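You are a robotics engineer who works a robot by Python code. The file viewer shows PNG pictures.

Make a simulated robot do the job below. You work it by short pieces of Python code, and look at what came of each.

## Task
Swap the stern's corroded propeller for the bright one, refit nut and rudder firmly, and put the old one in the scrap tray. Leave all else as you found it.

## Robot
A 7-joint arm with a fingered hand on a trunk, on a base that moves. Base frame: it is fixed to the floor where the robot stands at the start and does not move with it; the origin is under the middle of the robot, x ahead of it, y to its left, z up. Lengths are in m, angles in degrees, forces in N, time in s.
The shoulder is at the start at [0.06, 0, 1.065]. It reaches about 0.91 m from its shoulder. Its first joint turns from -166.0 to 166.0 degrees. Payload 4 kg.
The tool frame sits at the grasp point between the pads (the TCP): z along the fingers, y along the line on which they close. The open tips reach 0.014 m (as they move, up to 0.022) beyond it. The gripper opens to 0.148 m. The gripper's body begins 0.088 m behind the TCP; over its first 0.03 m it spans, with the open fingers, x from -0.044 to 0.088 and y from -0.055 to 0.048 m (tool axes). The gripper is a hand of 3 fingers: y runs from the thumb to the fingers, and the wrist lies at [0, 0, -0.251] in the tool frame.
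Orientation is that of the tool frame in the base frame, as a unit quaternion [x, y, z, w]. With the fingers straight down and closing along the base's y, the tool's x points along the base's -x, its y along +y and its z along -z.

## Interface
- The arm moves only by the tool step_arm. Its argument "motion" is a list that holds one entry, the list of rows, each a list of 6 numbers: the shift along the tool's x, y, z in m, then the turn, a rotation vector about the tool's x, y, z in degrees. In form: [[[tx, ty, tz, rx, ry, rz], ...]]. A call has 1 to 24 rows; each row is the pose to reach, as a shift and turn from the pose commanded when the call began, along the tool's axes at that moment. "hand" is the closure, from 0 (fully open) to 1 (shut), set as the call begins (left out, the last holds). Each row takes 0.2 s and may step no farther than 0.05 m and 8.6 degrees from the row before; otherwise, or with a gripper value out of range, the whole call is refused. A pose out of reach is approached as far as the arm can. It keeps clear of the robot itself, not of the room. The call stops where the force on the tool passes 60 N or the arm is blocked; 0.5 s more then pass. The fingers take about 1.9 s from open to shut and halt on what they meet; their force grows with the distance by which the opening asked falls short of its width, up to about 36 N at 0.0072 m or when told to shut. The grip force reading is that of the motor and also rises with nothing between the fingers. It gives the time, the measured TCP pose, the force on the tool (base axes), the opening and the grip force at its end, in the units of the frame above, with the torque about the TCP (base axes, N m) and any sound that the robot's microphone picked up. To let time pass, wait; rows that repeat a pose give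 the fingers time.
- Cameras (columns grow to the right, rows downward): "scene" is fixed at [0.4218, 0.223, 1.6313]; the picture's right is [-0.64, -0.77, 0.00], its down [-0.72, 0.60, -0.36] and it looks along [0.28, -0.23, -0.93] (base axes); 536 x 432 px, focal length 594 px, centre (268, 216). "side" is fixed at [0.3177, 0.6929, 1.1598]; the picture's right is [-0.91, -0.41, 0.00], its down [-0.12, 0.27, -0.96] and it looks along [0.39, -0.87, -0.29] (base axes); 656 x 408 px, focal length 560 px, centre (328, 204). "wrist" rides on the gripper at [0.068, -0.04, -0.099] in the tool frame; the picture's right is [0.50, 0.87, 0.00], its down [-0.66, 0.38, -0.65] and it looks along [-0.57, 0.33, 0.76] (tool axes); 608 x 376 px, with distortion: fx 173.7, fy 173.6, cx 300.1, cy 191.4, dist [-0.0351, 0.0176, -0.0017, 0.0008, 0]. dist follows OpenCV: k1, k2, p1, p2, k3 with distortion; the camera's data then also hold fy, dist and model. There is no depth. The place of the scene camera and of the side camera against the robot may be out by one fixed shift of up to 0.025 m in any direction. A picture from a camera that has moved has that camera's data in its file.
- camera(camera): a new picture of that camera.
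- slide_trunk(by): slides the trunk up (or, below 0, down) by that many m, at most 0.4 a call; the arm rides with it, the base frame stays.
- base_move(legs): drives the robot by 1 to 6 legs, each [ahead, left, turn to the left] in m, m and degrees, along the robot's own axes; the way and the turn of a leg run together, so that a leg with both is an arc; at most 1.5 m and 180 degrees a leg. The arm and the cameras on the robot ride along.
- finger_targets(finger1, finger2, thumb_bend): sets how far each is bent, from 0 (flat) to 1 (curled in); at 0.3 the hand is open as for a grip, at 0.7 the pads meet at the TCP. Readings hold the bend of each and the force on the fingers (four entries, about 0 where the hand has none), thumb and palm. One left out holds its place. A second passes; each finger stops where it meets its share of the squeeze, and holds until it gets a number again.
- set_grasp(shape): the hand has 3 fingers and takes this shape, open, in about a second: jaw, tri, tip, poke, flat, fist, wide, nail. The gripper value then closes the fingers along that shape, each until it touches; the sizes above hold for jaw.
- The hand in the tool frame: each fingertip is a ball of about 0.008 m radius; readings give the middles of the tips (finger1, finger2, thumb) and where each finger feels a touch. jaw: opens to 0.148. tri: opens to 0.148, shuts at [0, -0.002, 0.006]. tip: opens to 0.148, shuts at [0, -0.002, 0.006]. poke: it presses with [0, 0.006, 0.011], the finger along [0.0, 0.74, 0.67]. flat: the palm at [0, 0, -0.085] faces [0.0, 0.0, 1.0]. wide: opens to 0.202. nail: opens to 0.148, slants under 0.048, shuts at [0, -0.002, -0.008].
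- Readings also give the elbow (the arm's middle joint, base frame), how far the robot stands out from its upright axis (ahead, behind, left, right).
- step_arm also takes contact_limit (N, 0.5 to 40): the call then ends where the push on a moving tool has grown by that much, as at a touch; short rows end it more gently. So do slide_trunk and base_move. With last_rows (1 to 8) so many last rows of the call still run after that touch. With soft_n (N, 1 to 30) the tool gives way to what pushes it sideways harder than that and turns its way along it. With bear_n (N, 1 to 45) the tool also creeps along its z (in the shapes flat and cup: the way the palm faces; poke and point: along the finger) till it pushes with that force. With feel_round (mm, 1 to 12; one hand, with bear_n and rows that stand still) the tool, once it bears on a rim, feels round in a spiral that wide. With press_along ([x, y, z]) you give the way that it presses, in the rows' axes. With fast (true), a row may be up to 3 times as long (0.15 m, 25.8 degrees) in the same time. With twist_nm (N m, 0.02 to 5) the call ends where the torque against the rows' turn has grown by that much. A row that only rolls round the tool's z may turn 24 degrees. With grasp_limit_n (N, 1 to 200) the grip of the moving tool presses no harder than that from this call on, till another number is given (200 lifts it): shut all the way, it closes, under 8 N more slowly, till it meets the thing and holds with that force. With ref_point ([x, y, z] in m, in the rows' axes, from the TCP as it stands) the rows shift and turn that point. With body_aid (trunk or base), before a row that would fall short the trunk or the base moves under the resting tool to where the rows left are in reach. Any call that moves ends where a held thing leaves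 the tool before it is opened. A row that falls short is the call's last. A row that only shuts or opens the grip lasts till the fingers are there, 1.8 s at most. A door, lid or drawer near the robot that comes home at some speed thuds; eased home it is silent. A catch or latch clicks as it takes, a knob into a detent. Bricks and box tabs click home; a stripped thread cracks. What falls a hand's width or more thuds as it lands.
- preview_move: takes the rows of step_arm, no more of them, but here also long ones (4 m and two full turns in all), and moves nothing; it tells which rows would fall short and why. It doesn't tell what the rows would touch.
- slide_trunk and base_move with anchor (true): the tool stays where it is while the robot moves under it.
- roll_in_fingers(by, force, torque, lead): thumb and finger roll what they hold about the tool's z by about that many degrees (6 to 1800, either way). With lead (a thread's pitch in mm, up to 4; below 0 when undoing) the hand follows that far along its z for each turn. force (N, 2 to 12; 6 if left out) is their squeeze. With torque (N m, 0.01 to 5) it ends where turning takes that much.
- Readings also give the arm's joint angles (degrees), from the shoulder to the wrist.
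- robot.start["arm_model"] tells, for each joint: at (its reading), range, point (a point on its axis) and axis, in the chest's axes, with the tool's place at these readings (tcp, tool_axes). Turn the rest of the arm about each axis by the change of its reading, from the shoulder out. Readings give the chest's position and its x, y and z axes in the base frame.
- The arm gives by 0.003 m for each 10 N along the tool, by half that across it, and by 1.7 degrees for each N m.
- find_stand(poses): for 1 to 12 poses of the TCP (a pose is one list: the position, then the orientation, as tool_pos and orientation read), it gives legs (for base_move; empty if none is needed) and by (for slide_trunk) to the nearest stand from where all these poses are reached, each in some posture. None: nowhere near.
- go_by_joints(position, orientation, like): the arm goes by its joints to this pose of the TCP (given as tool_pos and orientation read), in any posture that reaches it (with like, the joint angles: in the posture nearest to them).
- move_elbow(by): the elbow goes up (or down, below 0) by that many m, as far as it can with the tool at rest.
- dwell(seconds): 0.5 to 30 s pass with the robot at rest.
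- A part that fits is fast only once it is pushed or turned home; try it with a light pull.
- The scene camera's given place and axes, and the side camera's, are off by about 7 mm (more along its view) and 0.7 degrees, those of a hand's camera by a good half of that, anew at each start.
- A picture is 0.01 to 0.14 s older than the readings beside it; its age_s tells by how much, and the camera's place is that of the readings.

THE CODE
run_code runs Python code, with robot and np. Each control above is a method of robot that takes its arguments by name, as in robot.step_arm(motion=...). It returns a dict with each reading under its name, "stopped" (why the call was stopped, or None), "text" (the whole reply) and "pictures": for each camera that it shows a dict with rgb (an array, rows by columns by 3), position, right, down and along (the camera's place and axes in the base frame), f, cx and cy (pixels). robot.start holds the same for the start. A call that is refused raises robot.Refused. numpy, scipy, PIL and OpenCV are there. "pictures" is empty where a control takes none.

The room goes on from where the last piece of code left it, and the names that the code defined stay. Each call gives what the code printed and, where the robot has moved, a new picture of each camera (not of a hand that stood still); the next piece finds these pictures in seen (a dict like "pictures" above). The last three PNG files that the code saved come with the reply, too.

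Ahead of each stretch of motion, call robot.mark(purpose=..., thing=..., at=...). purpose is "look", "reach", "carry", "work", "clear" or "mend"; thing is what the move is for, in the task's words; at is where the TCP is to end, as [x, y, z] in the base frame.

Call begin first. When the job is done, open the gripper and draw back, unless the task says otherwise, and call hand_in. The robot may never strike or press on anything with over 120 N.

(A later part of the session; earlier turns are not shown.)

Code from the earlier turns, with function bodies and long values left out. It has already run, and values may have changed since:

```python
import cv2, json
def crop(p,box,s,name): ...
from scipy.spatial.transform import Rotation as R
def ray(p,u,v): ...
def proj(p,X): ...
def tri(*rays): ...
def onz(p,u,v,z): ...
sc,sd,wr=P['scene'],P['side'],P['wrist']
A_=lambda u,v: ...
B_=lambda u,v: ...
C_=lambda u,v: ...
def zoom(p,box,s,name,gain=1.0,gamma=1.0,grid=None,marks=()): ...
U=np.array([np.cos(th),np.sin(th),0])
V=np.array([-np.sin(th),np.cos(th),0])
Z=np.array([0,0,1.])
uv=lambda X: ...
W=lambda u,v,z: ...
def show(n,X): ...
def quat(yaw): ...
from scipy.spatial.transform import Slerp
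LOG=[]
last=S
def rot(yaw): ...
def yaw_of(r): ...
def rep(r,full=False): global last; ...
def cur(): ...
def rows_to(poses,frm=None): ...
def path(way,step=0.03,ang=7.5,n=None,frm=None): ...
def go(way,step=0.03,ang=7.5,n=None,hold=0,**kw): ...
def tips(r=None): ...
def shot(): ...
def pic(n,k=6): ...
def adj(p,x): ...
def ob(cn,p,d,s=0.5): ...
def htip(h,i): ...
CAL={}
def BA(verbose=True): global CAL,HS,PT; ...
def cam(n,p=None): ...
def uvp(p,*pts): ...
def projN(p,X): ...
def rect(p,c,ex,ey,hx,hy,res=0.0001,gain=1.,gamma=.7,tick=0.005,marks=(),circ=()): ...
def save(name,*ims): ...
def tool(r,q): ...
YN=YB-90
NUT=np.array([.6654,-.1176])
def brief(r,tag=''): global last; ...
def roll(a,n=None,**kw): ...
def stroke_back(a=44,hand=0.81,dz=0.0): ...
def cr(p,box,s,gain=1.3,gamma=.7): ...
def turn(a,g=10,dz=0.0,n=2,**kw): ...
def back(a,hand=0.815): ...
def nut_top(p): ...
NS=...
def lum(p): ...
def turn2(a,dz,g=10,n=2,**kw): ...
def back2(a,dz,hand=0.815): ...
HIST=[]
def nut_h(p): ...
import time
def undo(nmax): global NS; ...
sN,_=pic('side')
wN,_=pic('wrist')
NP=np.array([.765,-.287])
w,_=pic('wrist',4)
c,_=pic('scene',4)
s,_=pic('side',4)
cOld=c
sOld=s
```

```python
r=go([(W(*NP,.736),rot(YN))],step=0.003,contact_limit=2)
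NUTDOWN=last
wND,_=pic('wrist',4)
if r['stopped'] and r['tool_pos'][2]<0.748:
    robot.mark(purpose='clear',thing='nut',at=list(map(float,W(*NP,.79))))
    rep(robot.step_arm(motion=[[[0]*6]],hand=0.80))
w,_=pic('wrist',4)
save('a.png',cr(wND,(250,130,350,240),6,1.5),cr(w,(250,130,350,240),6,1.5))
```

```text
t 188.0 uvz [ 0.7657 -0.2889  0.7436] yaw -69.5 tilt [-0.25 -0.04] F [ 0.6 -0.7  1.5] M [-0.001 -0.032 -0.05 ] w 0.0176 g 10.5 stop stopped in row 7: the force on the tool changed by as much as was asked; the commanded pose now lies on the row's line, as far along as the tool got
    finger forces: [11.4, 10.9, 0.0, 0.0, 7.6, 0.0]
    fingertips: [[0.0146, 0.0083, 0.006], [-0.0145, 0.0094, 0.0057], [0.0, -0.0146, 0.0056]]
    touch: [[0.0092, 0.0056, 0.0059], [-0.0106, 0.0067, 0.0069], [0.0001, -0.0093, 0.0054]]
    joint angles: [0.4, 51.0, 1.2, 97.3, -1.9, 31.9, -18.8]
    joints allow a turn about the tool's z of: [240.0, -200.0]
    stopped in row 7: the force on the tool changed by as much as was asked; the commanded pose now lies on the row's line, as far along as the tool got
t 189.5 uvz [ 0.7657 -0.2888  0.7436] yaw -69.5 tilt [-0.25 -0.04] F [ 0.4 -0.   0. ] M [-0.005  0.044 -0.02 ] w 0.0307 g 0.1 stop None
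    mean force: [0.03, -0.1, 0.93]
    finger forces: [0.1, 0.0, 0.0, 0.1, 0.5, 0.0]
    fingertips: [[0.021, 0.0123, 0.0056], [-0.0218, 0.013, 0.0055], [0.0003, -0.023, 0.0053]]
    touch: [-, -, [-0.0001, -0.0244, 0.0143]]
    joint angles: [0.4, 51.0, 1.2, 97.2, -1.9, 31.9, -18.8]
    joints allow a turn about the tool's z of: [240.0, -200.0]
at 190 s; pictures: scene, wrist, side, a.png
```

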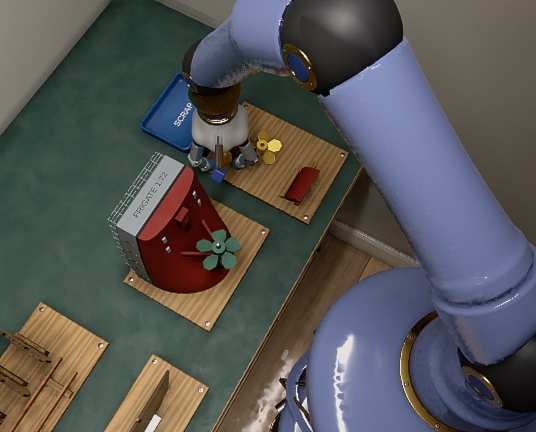

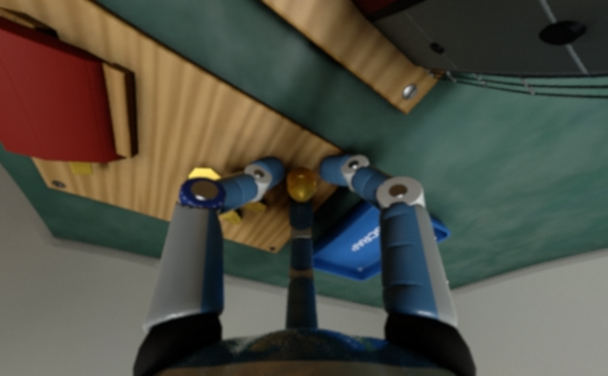

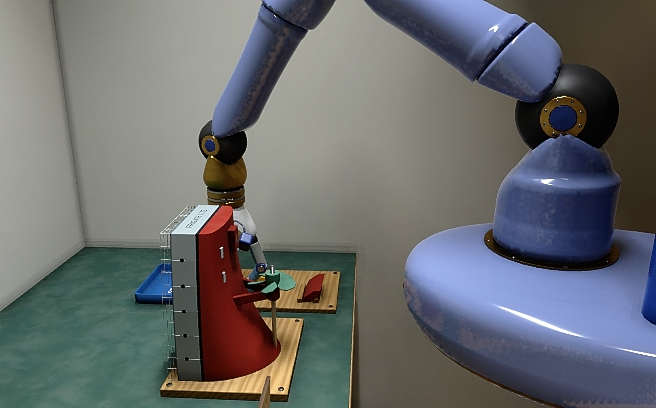

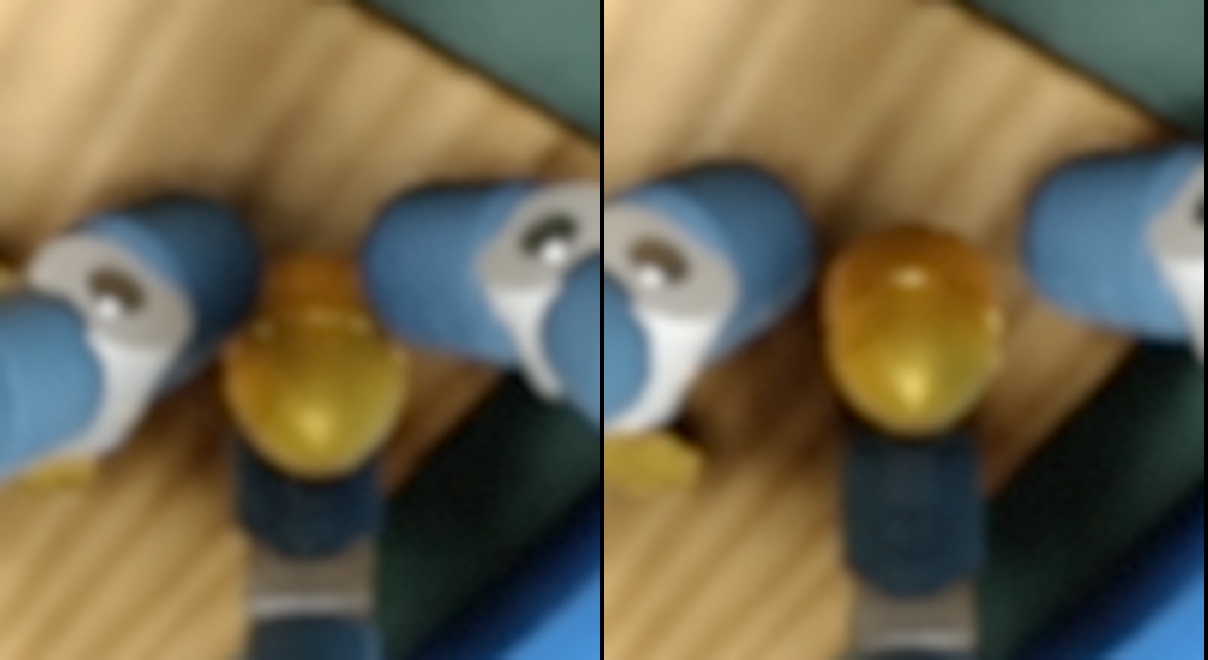

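```python
NUTREL=last; wNR=w
cO,sO=cam('scene',cOld),cam('side',sOld)
for n,a,b in [('stud top',(217.8,244.5),(272.2,265.6)),('hub top',(218.5,246.7),(272.6,272.9))]:
    X,e=tri(ray(cO,*a),ray(sO,*b));print(n,uv(X),e)
def blade(c,zm,az,pitch,prof):
    er=np.cos(az)*U+np.sin(az)*V; et=-np.sin(az)*U+np.cos(az)*V
    pts=[(r,w_) for r,w_ in prof]+[(r,-w_) for r,w_ in prof[::-1]]
    return np.array([W(c[0],c[1],zm)+er*r+w_*(np.cos(pitch)*et+np.sin(pitch)*Z) for r,w_ in pts])
def overlay(p,box,s,polys,gain=1.3,gamma=.7):
    im=np.ascontiguousarray(cr(p,box,s,gain,gamma))
    for P_ in polys:
        a,b=projN(p,np.asarray(P_)); q=np.stack([(a-box[0])*s,(b-box[1])*s],1).round().astype(np.int32)
        cv2.polylines(im,[q],True,(255,0,255),1)
    return im
def circ(c,z,r): return np.array([W(c[0]+r*np.cos(t),c[1]+r*np.sin(t),z) for t in np.linspace(0,2*np.pi,24)])
prof=[(.008,.0045),(.014,.0085),(.0205,.0103),(.028,.0075),(.0315,.0)]
def propm(c,ztop,ph,dm=.0125,pitch=33): return [blade(c,ztop-dm,np.radians(ph+72*k),np.radians(pitch),prof) for k in range(5)]+[circ(c,ztop,.009),circ(c,ztop-.019,.009)]
for ph in (0,):
    M_=propm(NUT,.8505,16)
    save('a.png',overlay(cO,(190,220,250,282),10,M_),overlay(sO,(240,250,305,305),10,M_))
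save('b.png',rect(cO,W(*NUT,.838),-V,U,.04,.04,res=.0001,circ=[(0,0,.017),(0,0,.031)]))
```

```text
stud top [ 0.6658 -0.1178  0.8606] [0.0001, 0.0001]
hub top [ 0.6657 -0.1181  0.8499] [0.0002, 0.0002]
at 190 s; pictures: a.png, b.png
```

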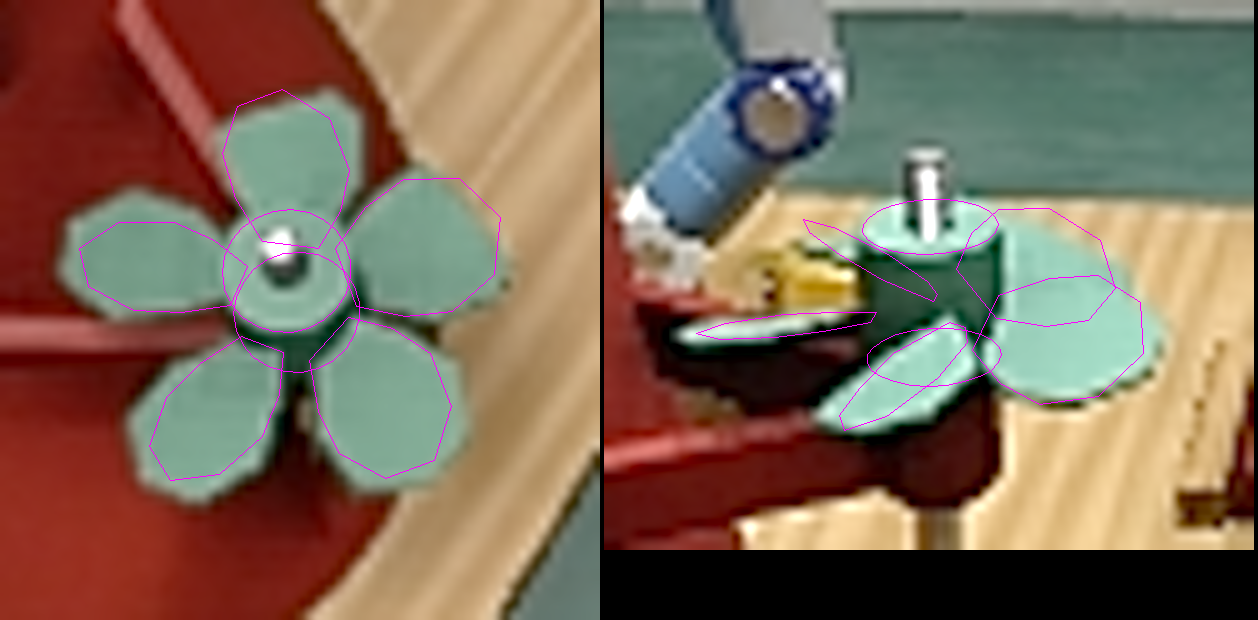

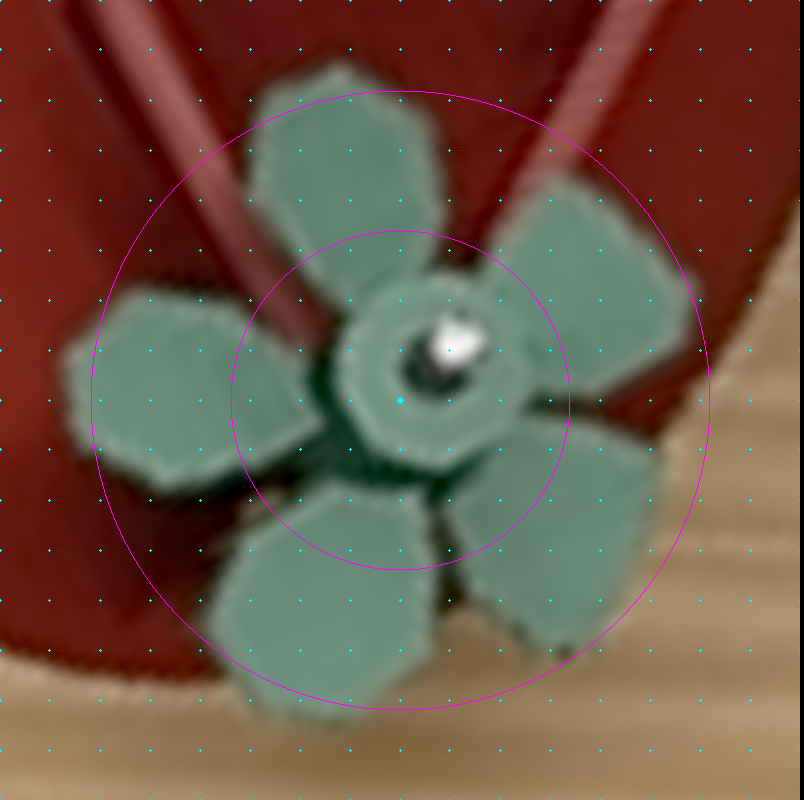

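```python
SH=np.array([.6655,-.1177])
YO=YN-9
robot.mark(purpose='reach',thing='corroded propeller',at=list(map(float,W(*SH,.857))))
r=go([(W(.7657,-.2888,.785),rot(YN)),(W(.735,-.28,.84),rot(YN)),(W(.67,-.235,.895),rot(YN-3)),(W(.66,-.14,.905),rot(YO)),(W(*SH,.876),rot(YO))],step=0.028,hand=0.815)
w,_=pic('wrist',4); s,_=pic('side',4)
zoom(w,(240,110,360,240),7,'a.png',1.6,0.7,10)
zoom(s,(235,225,315,305),11,'b.png',1.6,0.7,10)
c,_=pic('scene',4)
zoom(c,(195,125,290,190),11,'c.png',1.2,0.7,10)
```

```text
t 192.6 uvz [ 0.6652 -0.1152  0.8764] yaw -78.0 tilt [ 0.12 -0.2 ] F [-0.3  0.   0.2] M [ 0.013  0.006 -0.01 ] w 0.0272 g 0.0 stop None
    finger forces: [0.0, 0.0, 0.0, 0.1, 0.1, 0.0]
    fingertips: [[0.0184, 0.0109, 0.0061], [-0.0193, 0.0103, 0.0066], [0.0003, -0.0213, 0.005]]
    joint angles: [-17.1, 18.7, 4.8, 127.2, -3.1, 34.1, 11.9]
    joints allow a turn about the tool's z of: [220.0, -240.0]
at 193 s; pictures: scene, wrist, side, a.png, b.png, c.png
```

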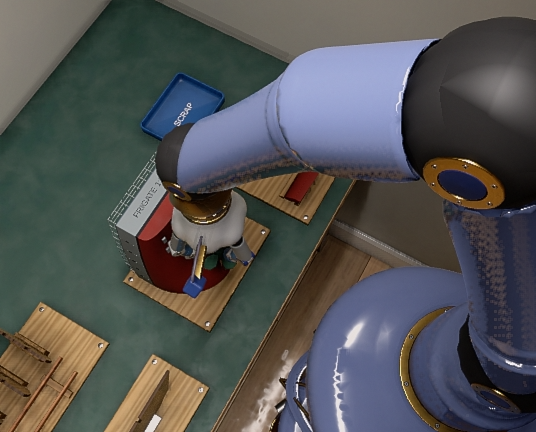

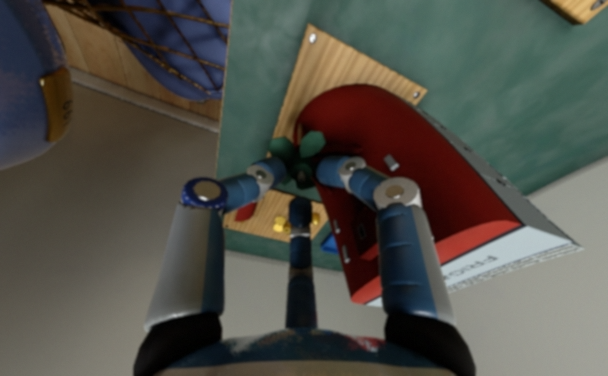

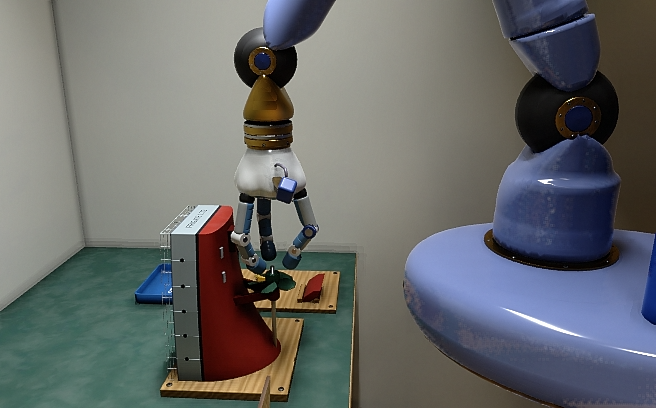

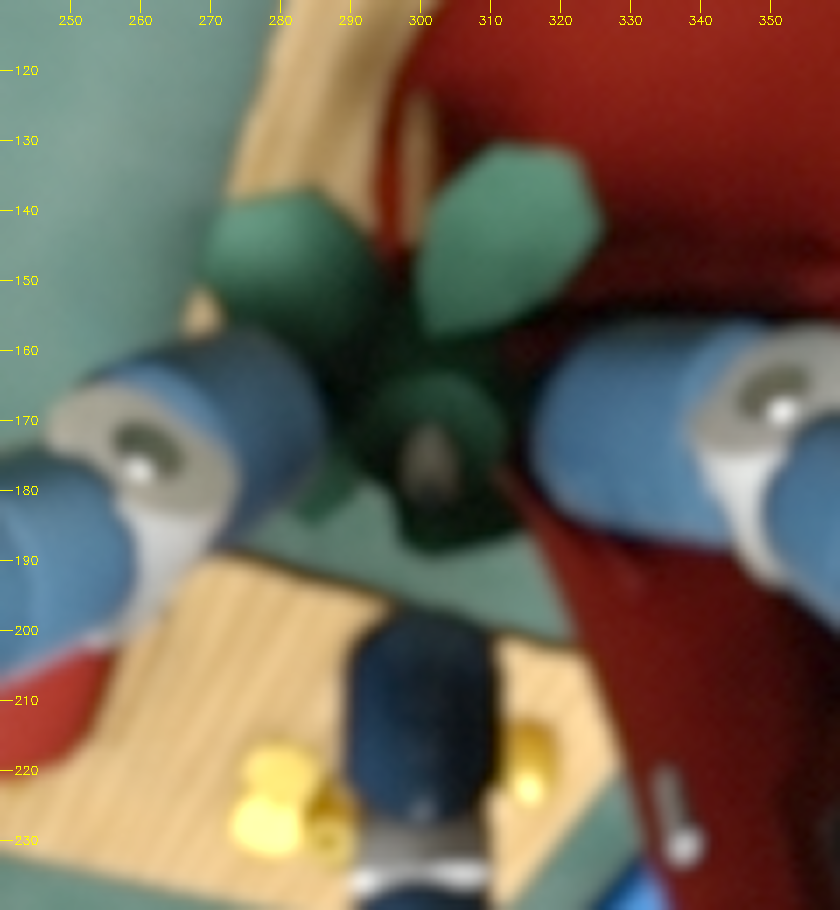

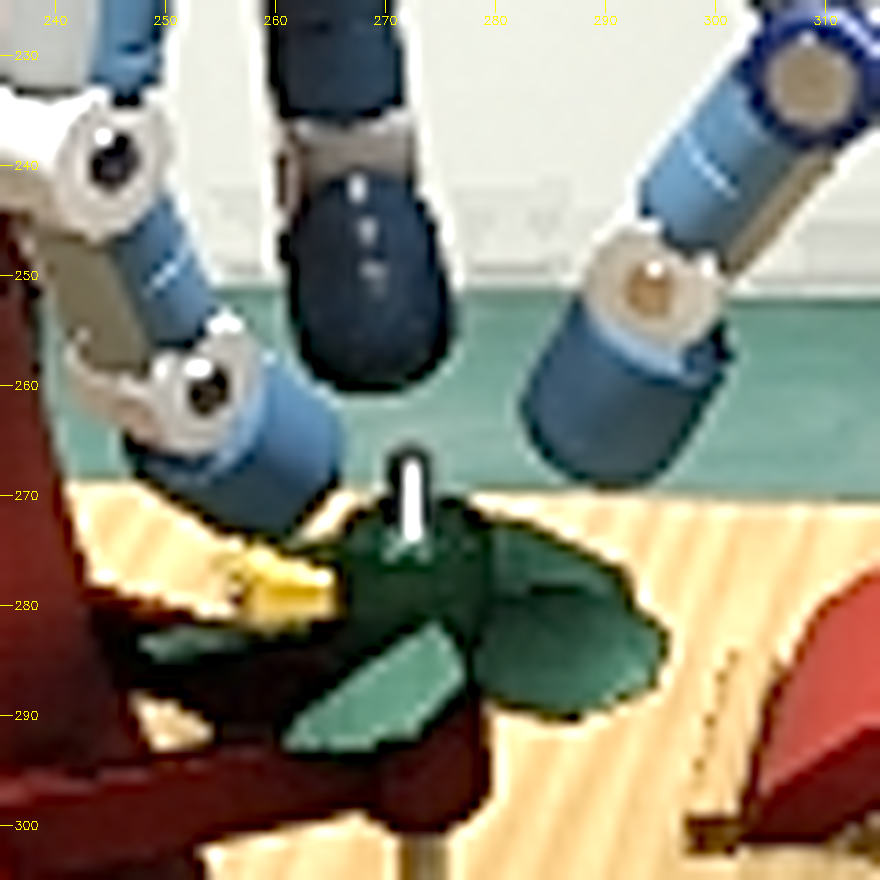

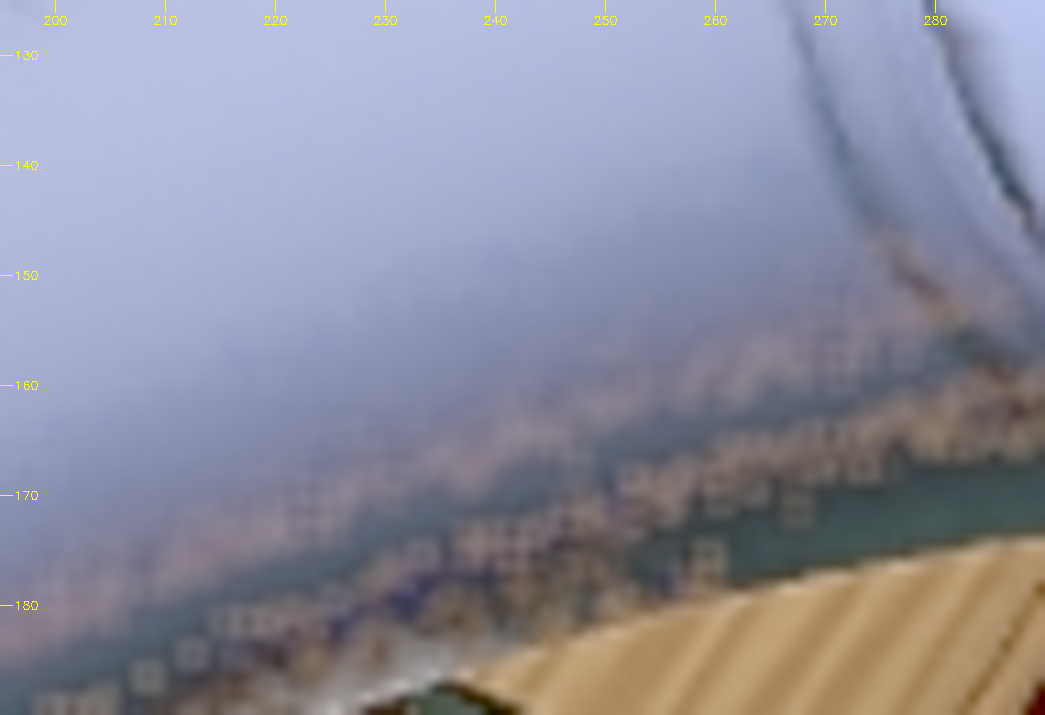

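```python
backs=[r for r in LOG if abs(yaw_of(r)+91.5)<1 and r['gripper_width']>0.025 and r['time_s']>70]
print(len(backs),len(HIST))
def track(pa,pb,box):
    x0,y0,x1,y1=box
    A=lum(pa)[y0:y1,x0:x1].astype(np.float32);B=lum(pb).astype(np.float32)
    M=np.array([[1,0,x0],[0,1,y0]],np.float32)
    cc,M=cv2.findTransformECC(A,B,M,cv2.MOTION_TRANSLATION,(3,100,1e-6),None,3)
    return M[0,2]-x0,M[1,2]-y0
D=[]
for r,(n,p) in zip(backs,HIST):
    dx,dy=track(HIST[0][1],p,(232,130,300,200))
    X=tool(r,[0,0,-.11]);X0=tool(backs[0],[0,0,-.11]);sc_=cam('side',p)
    e=proj(sc_,X)-proj(sc_,X0); D.append([dx,dy,*e])
D=np.array(D)*1.2; print(D.round(2)); 
print('std img',D[:,:2].std(0),'std read',D[:,2:].std(0),'std diff',(D[:,:2]-D[:,2:]).std(0))
```

```text
30 30
[[-0.02 -0.04  0.    0.  ]
 [-0.    0.19 -1.42  0.04]
 [-0.54  1.07 -1.58  0.96]
 [ 0.08  1.1  -1.52  1.23]
 [-0.16  1.04 -0.87  0.71]
 [ 0.06  0.03 -0.86 -0.57]
 [-0.21  0.66  0.23  0.42]
 [ 0.15  0.37 -0.14 -0.79]
 [ 0.33  0.31  0.02 -0.  ]
 [ 0.92 -0.37 -0.85 -2.75]
 [ 0.13 -0.28  0.25 -0.95]
 [-0.51 -0.74 -2.58 -0.89]
 [-0.64 -0.09 -0.01 -1.56]
 [-0.44 -1.02 -0.32 -0.94]
 [ 0.67 -1.07  1.05 -0.33]
 [-0.04 -0.9  -0.43 -0.56]
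 [-1.11 -0.65 -2.26 -0.26]
 [-0.15 -1.55 -0.76 -2.44]
 [-0.64 -1.34 -0.99 -2.27]
 [ 0.01 -1.48 -0.41 -0.93]
 [-0.1  -1.99 -0.15 -1.65]
 [-0.68 -2.02 -0.92 -2.77]
 [ 0.36 -2.74  0.6  -3.76]
 [-0.24 -2.01  0.26 -3.24]
 [ 0.05 -3.12 -0.76 -3.31]
 [-0.07 -2.86 -0.29 -3.  ]
 [-0.35 -2.85 -0.19 -3.11]
 [-0.72 -3.48 -0.73 -3.05]
 [-0.2  -2.68  0.71 -2.95]
 [ 0.9  -3.09  0.28 -2.26]]
std img [0.4534 1.3656] std read [0.8165 1.4247] std diff [0.7169 0.695 ]
at 193 s; pictures: none, as the robot has not moved
```

```python
def ccentre(P3):
    P3=np.array(P3)[:,:2]; A=2*(P3[1:]-P3[0]); b=(P3[1:]**2).sum(1)-(P3[0]**2).sum()
    c=np.linalg.solve(A,b); return c,np.linalg.norm(P3[0]-c)
C=[]
for r in LOG:
    if 48<r['time_s']<181 and r.get('touch') is not None and all(t is not None and not isinstance(t,str) for t in r['touch']) and r['gripper_width']<0.021:
        c,rad=ccentre(r['touch']); c2,rad2=ccentre(r['fingertips'])
        C.append(np.r_[uv(tool(r,[*c,.0055]))[:2],c,rad,uv(tool(r,[*c2,.0055]))[:2],c2,rad2])
C=np.array(C);print(len(C),C.mean(0),C.std(0))
# filter for the commanded pose
class Est: pass
E=Est(); E.p=(W(*SH,.876)+np.array(last['tool_pos']))/2; E.P=np.eye(3)*0.0006**2
E.r=Slerp([0,1],R.concatenate([rot(YO),R.from_quat(last['orientation'])]))(0.5); E.vr=0.15**2
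def cur(): return E.p.copy(),E.r
def upd(r,poses,free=False):
    z=np.array(r['tool_pos']); zr=R.from_quat(r['orientation'])
    F=np.array(r['ft_force']); 
    if np.linalg.norm(F)>2.5: z=z-F*np.array([1.5e-4,1.5e-4,3e-4])
    if free: E.p=z;E.P=np.eye(3)*0.0009**2;E.r=zr;E.vr=.2**2;return
    p,rr=poses[-1]; Q=np.eye(3)*1e-4**2
    if r['stopped'] or 'short' in r['text']:
        pts=[(E.p,E.r)]+list(poses);best=None
        for (a,ra),(b,rb) in zip(pts,pts[1:]):
            for t in np.linspace(0,1,11):
                q=a+(b-a)*t; rq_=Slerp([0,1],R.concatenate([ra,rb]))(t)
                c=np.linalg.norm(q-z)+0.05*(rq_.inv()*zr).magnitude()
                if best is None or c<best[0]: best=(c,q,rq_,b-a,(ra.inv()*rb).magnitude())
        _,p,rr,d,da=best
        if np.linalg.norm(d)>1e-6: d=d/np.linalg.norm(d);Q=Q+np.outer(d,d)*0.003**2
        if da>0.01: E.vr+=0.3**2
    Pp=E.P+Q;K=Pp@np.linalg.inv(Pp+np.eye(3)*0.0009**2)
    E.p=p+K@(z-p);E.P=(np.eye(3)-K)@Pp
    E.vr+=.03**2;k=E.vr/(E.vr+.22**2);E.r=Slerp([0,1],R.concatenate([rr,zr]))(k);E.vr*=1-k
def mv(poses,quiet=False,**kw):
    r=robot.step_arm(motion=[rows_to(poses)],**kw)
    (brief if quiet else rep)(r); upd(r,poses,free=any(k in kw for k in('bear_n','soft_n')))
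    if not quiet: print('    est',uv(E.p),'+-',(np.sqrt(np.diag(E.P))*1e3).round(2))
    return r
def go(way,step=0.03,ang=7.5,n=None,hold=0,**kw):
    ps=path(way,step,ang,n); ps+=[ps[-1]]*hold
    while ps:
        out=mv(ps[:24],**kw); ps=ps[24:]
        if out['stopped']: break
    return out
def still(n=1,**kw):
    r=rep(robot.step_arm(motion=[[[0]*6]*n],**kw)); return r
def wcam(w):
    """wrist picture with the filtered tool pose and the calibration"""
    p0,r0=np.array(last['tool_pos']),R.from_quat(last['orientation']); D=E.r*r0.inv()
    q=dict(w);q['position']=E.p+D.apply(w['position']-p0)
    for k in('right','down','along'): q[k]=D.apply(w[k])
    return adj(q,CAL['wrist'])
```

```text
35 [ 0.6658 -0.1172 -0.0001  0.0004  0.0107  0.6659 -0.1173 -0.0002  0.0005  0.0161] [0.0009 0.0009 0.0005 0.0006 0.0003 0.0008 0.0009 0.0005 0.0004 0.0003]
at 193 s; pictures: none, as the robot has not moved
```

```python
SH=np.array([.6657,-.1174])
r=go([(W(*SH,.866),rot(YO)),(W(*SH,.853),rot(YO))],step=0.003,contact_limit=2)
r=still(2,hand=1.0,grasp_limit_n=9)
w,_=pic('wrist',4); s,_=pic('side',4)
zoom(w,(240,110,360,240),7,'a.png',1.8,0.7,10)
zoom(s,(235,225,315,305),11,'b.png',1.6,0.7,10)
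```

```text
t 195.0 uvz [ 0.6643 -0.1169  0.8554] yaw -78.4 tilt [-0.33  0.34] F [-0.2 -0.6  1.2] M [-0.012  0.026 -0.01 ] w 0.0277 g 0.0 stop stopped in row 9: the force on the tool changed by as much as was asked; the commanded pose now lies on the row's line, as far along as the tool got
    finger forces: [0.0, 0.0, 0.0, 0.0, 1.2, 0.1]
    fingertips: [[0.0184, 0.0109, 0.0061], [-0.0193, 0.0103, 0.0066], [0.0003, -0.0213, 0.005]]
    touch: [-, -, [-0.005, -0.0236, 0.0146]]
    joint angles: [-16.6, 21.7, 4.7, 127.6, -2.8, 31.1, 11.6]
    joints allow a turn about the tool's z of: [220.0, -240.0]
    stopped in row 9: the force on the tool changed by as much as was asked; the commanded pose now lies on the row's line, as far along as the tool got
    est [ 0.6653 -0.1172  0.8554] +- [0.5  0.5  0.86]
t 196.1 uvz [ 0.6631 -0.1163  0.8565] yaw -78.6 tilt [-0.49  0.38] F [-2.   1.3  3. ] M [-0.009  0.089 -0.02 ] w 0.0138 g 8.8 stop None
    mean force: [-1.7, 0.85, 3.38]
    finger forces: [3.8, 3.5, 0.0, 0.0, 6.0, 0.1]
    fingertips: [[0.0142, 0.0069, 0.0059], [-0.015, 0.0085, 0.0062], [-0.0003, -0.0138, 0.0058]]
    touch: [[0.0109, 0.0068, 0.0094], [-0.0096, 0.0059, 0.0064], [-0.0029, -0.013, 0.0122]]
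    joint angles: [-16.5, 21.7, 4.8, 127.4, -2.7, 31.4, 11.4]
    joints allow a turn about the tool's z of: [220.0, -240.0]
at 196 s; pictures: scene, wrist, side, a.png, b.png
```

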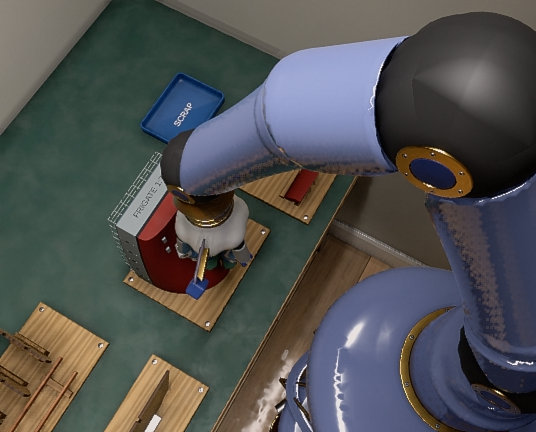

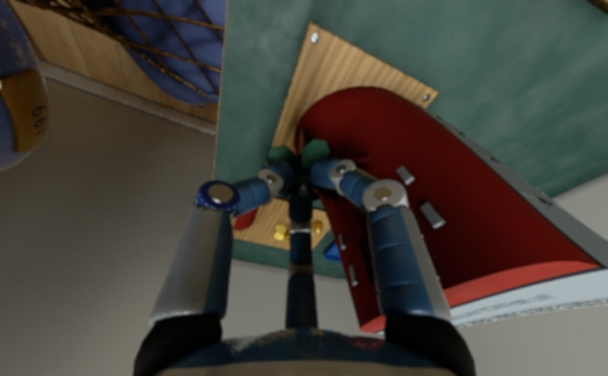

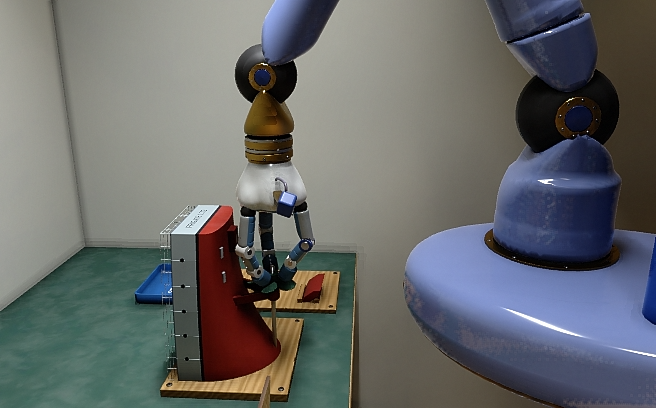

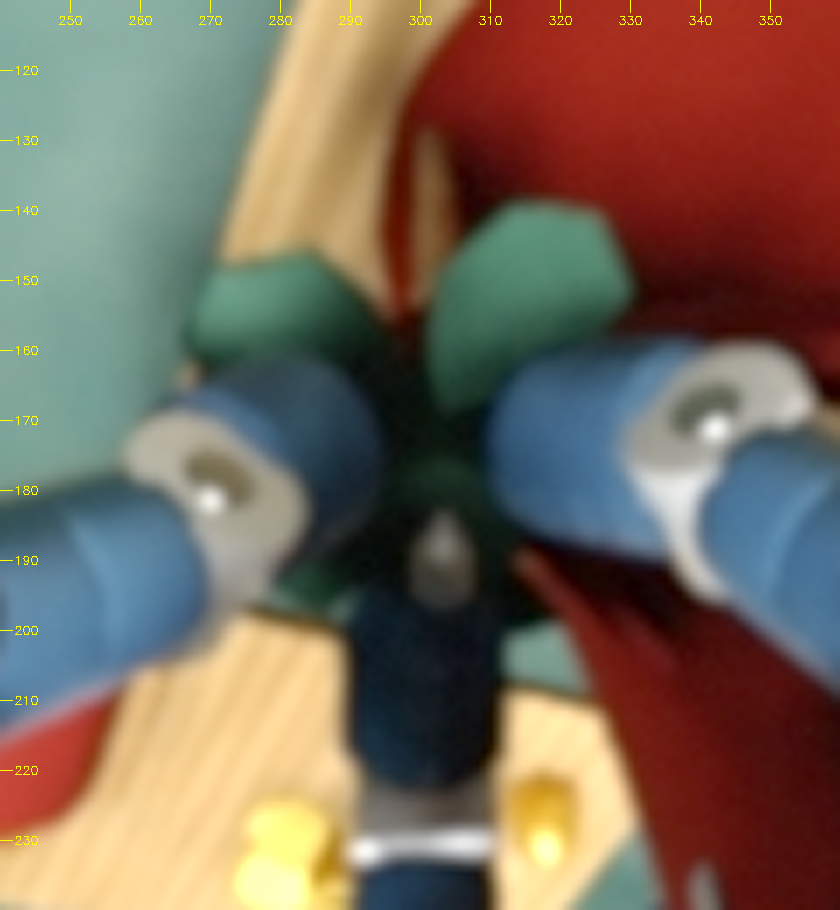

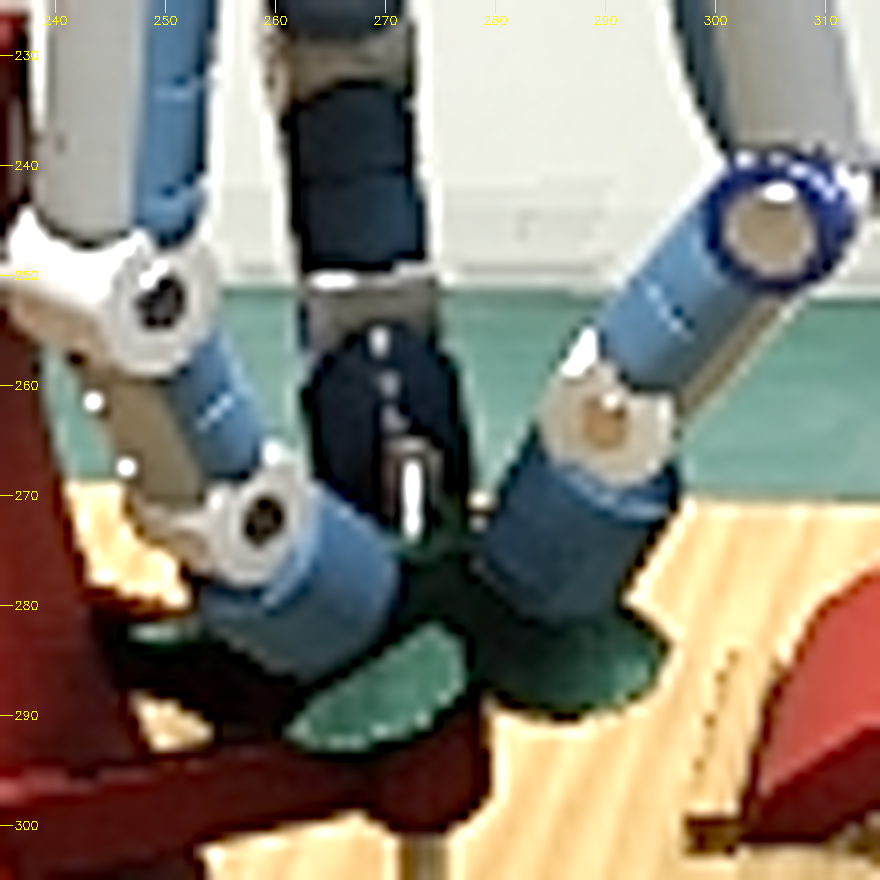

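```python
OLDG=last
robot.mark(purpose='carry',thing='corroded propeller',at=list(map(float,W(.866,-.324,.75))))
r=go([(W(*SH,.868),rot(YO))],step=0.003,contact_limit=9)
w,_=pic('wrist',4); s,_=pic('side',4)
zoom(w,(240,110,360,240),7,'a.png',1.8,0.7,10)
zoom(s,(235,225,315,305),11,'b.png',1.6,0.7,10)
```

```text
t 197.8 uvz [ 0.6647 -0.1156  0.8664] yaw -78.4 tilt [0.14 0.21] F [-2.3  0.2 -1.2] M [0.022 0.088 0.01 ] w 0.0122 g 9.0 stop None
    finger forces: [8.8, 8.4, 0.1, 0.0, 10.3, 0.1]
    fingertips: [[0.0125, 0.0059, 0.0063], [-0.0145, 0.0071, 0.0056], [-0.0003, -0.0138, 0.0058]]
    touch: [[0.0083, 0.0047, 0.0085], [-0.0082, 0.0055, 0.007], [-0.0013, -0.0099, 0.008]]
    joint angles: [-16.7, 19.8, 4.8, 127.6, -2.7, 32.4, 11.6]
    joints allow a turn about the tool's z of: [220.0, -240.0]
    est [ 0.6655 -0.117   0.8674] +- [0.45 0.45 0.63]
at 198 s; pictures: scene, wrist, side, a.png, b.png
```

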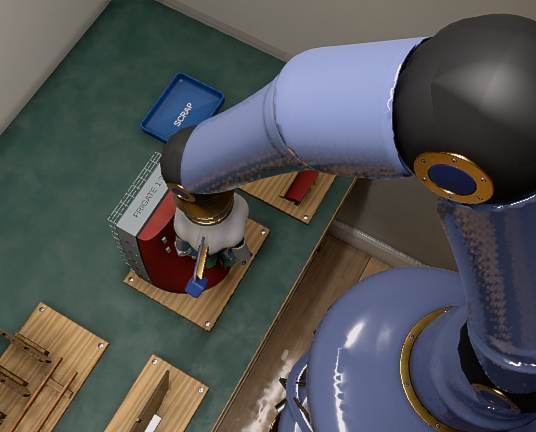

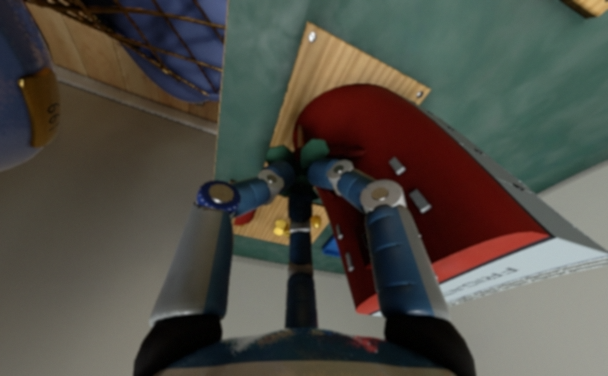

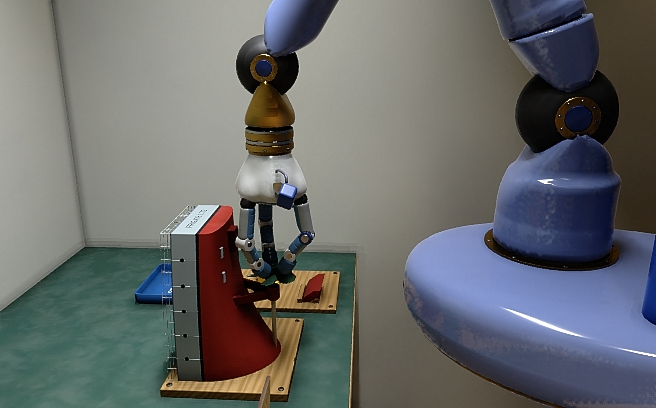

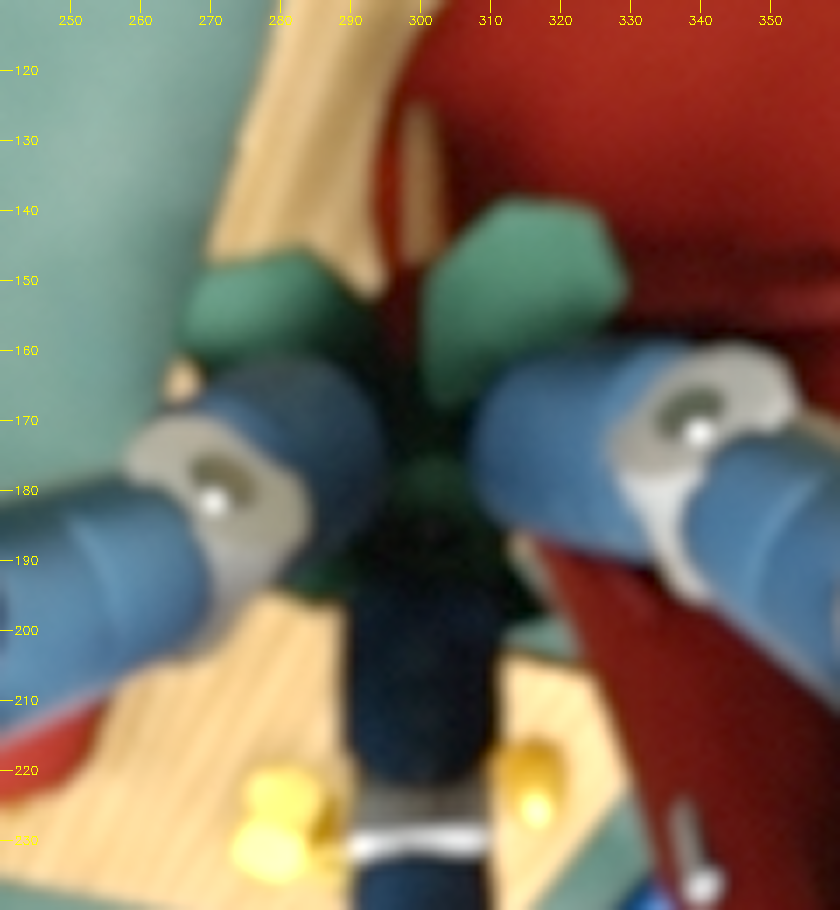

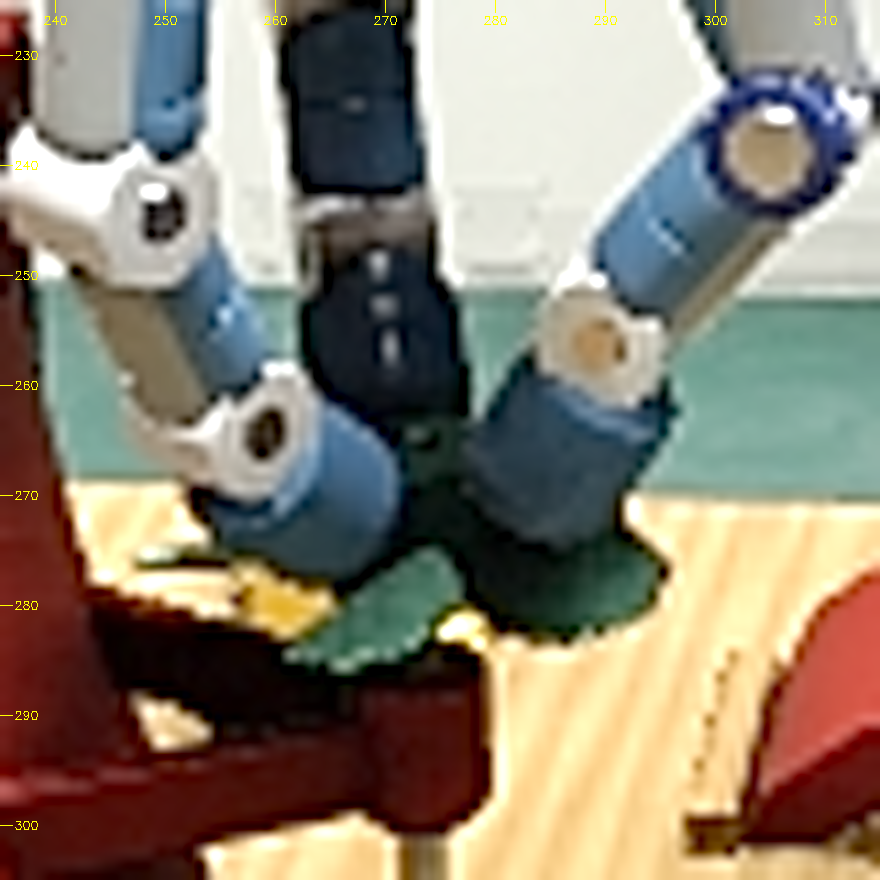

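```python
r=go([(W(SH[0]-.0005,SH[1],.896),rot(YO))],step=0.005,contact_limit=9)
w,_=pic('wrist',4); s,_=pic('side',4)
sOldUp=s; wOldUp=w; OLDUP=(last,E.p.copy(),E.r)
zoom(w,(240,110,360,240),7,'a.png',1.8,0.7,10)
zoom(s,(235,215,315,305),11,'b.png',1.6,0.7,10)
c0=cam('scene',sc)
save('c.png',rect(c0,W(.87,-.325,.736),-V,U,.08,.07,res=.0002,tick=.01))
```

```text
t 199.7 uvz [ 0.6654 -0.1181  0.8971] yaw -78.4 tilt [0.14 0.21] F [ 0.2  0.6 -0.8] M [ 0.023  0.034 -0.01 ] w 0.0133 g 9.2 stop None
    finger forces: [9.3, 9.2, 0.0, 0.1, 6.7, 0.0]
    fingertips: [[0.0127, 0.0076, 0.0053], [-0.0142, 0.008, 0.0053], [-0.0004, -0.013, 0.0051]]
    touch: [[0.0092, 0.0058, 0.0088], [-0.0083, 0.0061, 0.0061], [-0.0009, -0.0082, 0.0061]]
    joint angles: [-16.1, 15.7, 5.2, 126.6, -2.0, 37.5, 10.9]
    joints allow a turn about the tool's z of: [220.0, -240.0]
    est [ 0.6652 -0.1175  0.8964] +- [0.41 0.41 0.52]
at 200 s; pictures: scene, wrist, side, a.png, b.png, c.png
```

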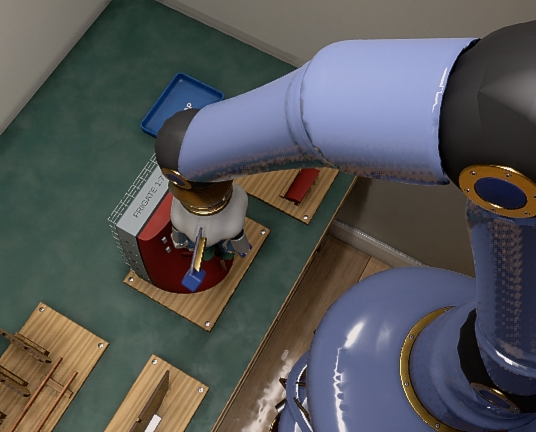

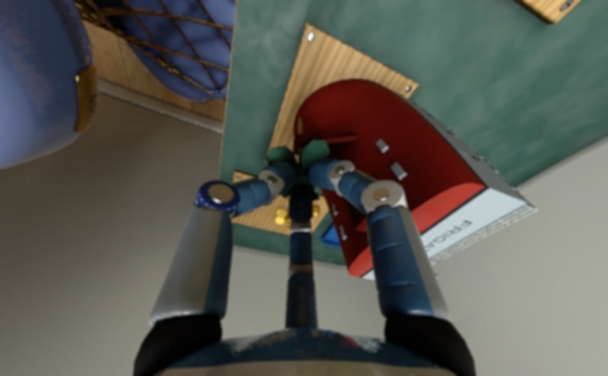

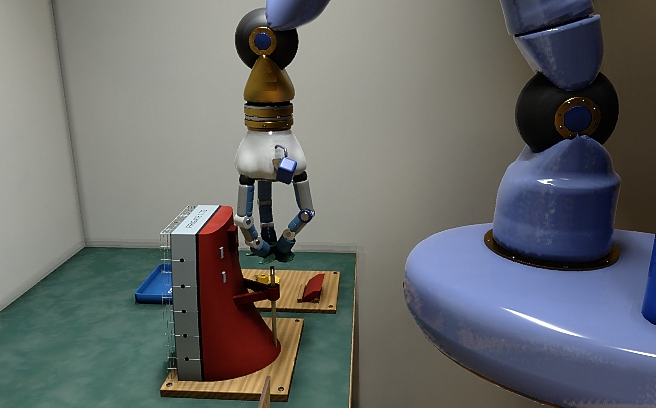

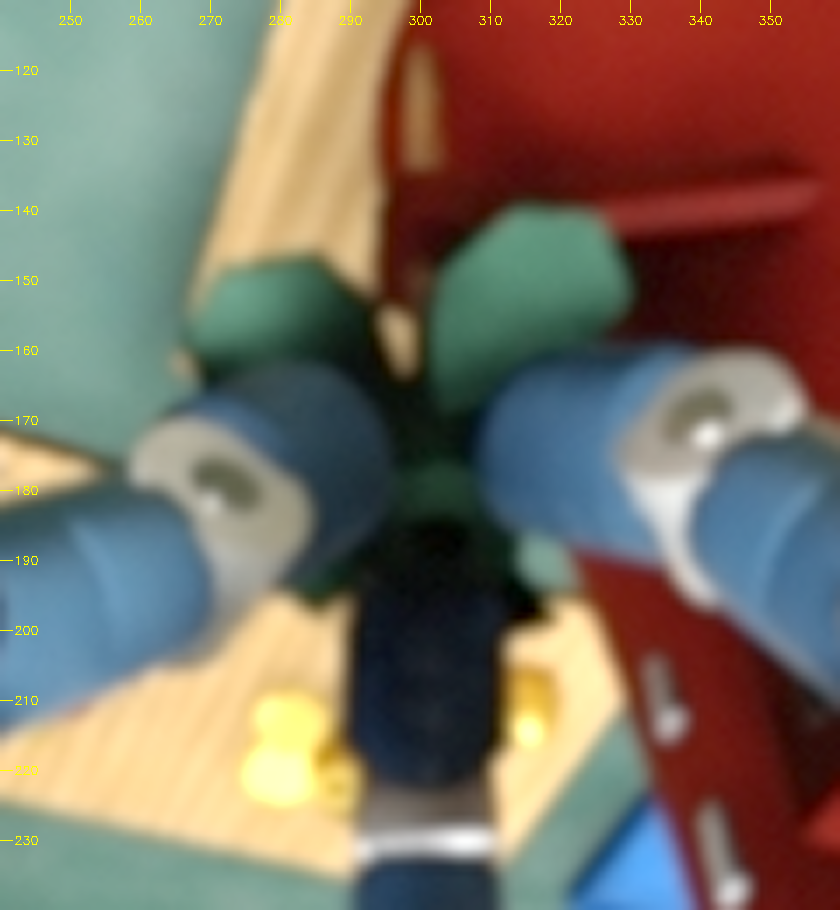

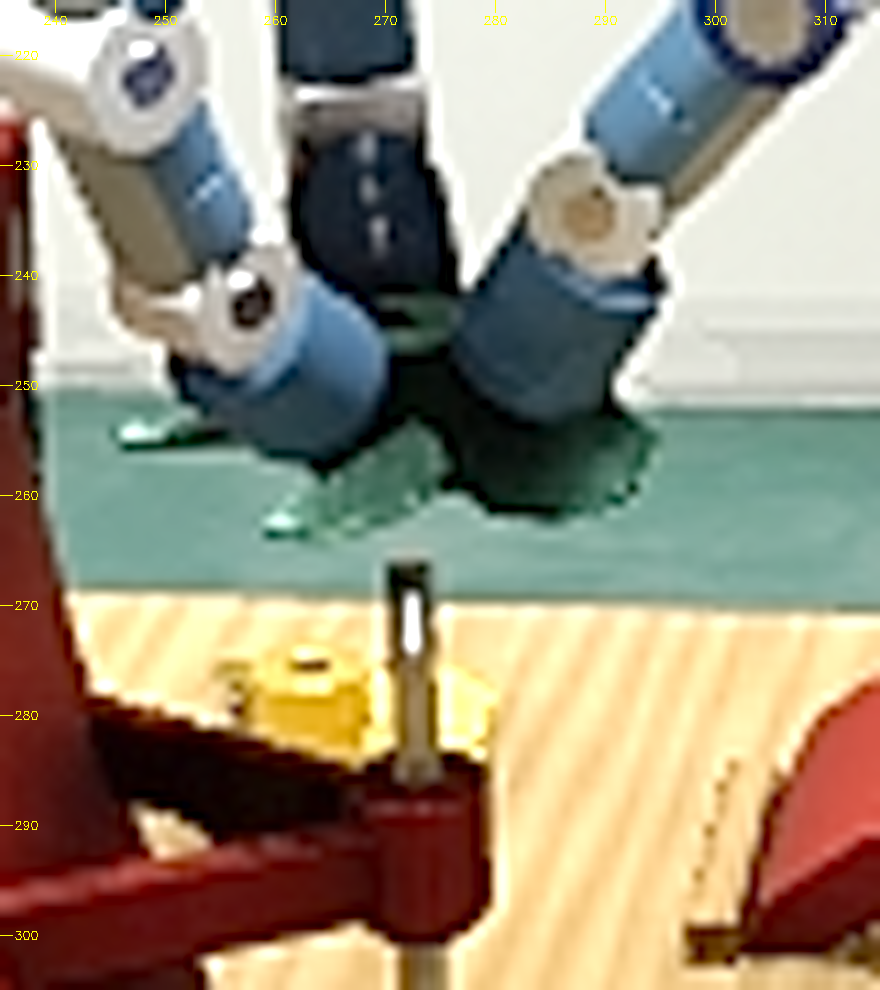

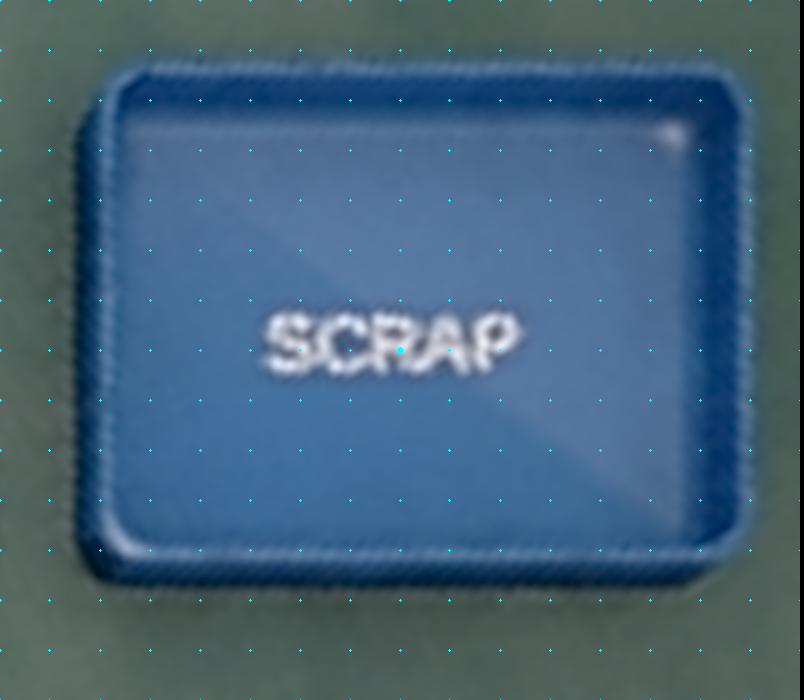

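```python
TR=np.array([.875,-.330])
ps=path([(W(.658,-.16,.905),rot(YO)),(W(.685,-.26,.895),rot(YO)),(W(.80,-.32,.84),rot(YO)),(W(.868,-.33,.795),rot(YO)),(W(*TR,.765),rot(YO))],step=0.025)
print(len(ps),robot.preview_move(motion=[rows_to(ps)])['text'])
r=mv(ps)
if r['finger forces'][0]>2:
    r=go([(W(*TR,.741),rot(YO))],step=0.003,contact_limit=2)
w,_=pic('wrist',4); c,_=pic('scene',4)
zoom(w,(200,90,400,270),5,'a.png',1.5,0.7,10)
zoom(c,(130,60,300,200),6,'b.png',1.2,0.7,10)
```

```text
18 every row is in reach
fingertips at the last pose, as now bent (base frame): [[0.939, 0.013, 0.759], [0.945, -0.014, 0.759], [0.922, -0.004, 0.76]]
t 203.8 uvz [ 0.875  -0.3298  0.7663] yaw -78.4 tilt [0.14 0.21] F [-0.2 -0.   0.6] M [ 0.026  0.012 -0.02 ] w 0.0129 g 8.8 stop None
    finger forces: [10.3, 10.2, 0.0, 0.1, 6.5, 0.0]
    fingertips: [[0.0127, 0.0076, 0.0053], [-0.0137, 0.0083, 0.0057], [-0.0004, -0.013, 0.0051]]
    touch: [[0.0087, 0.0057, 0.0067], [-0.0095, 0.0066, 0.0062], [0.0001, -0.007, 0.0063]]
    joint angles: [-0.1, 64.4, 0.3, 61.7, 0.0, 53.8, -11.7]
    joints allow a turn about the tool's z of: [210.0, -180.0]
    est [ 0.875  -0.33    0.7653] +- [0.38 0.38 0.46]
t 206.0 uvz [ 0.8754 -0.3291  0.7498] yaw -78.4 tilt [0.14 0.21] F [ 0.3  0.1 -1.2] M [-0.013 -0.006  0.02 ] w 0.0124 g 8.9 stop stopped in row 9: the force on the tool changed by as much as was asked; the commanded pose now lies on the row's line, as far along as the tool got
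    finger forces: [10.3, 10.0, 0.1, 0.0, 6.2, 0.1]
    fingertips: [[0.0127, 0.0076, 0.0053], [-0.013, 0.0085, 0.0059], [0.0001, -0.013, 0.0066]]
    touch: [[0.0095, 0.0062, 0.0061], [-0.0093, 0.0056, 0.0061], [0.0003, -0.0069, 0.0067]]
    joint angles: [0.0, 66.4, 0.3, 61.0, 0.0, 52.4, -11.7]
    joints allow a turn about the tool's z of: [210.0, -180.0]
    stopped in row 9: the force on the tool changed by as much as was asked; the commanded pose now lies on the row's line, as far along as the tool got
    est [ 0.8751 -0.3299  0.7498] +- [0.36 0.36 0.86]
at 206 s; pictures: scene, wrist, side, a.png, b.png
```

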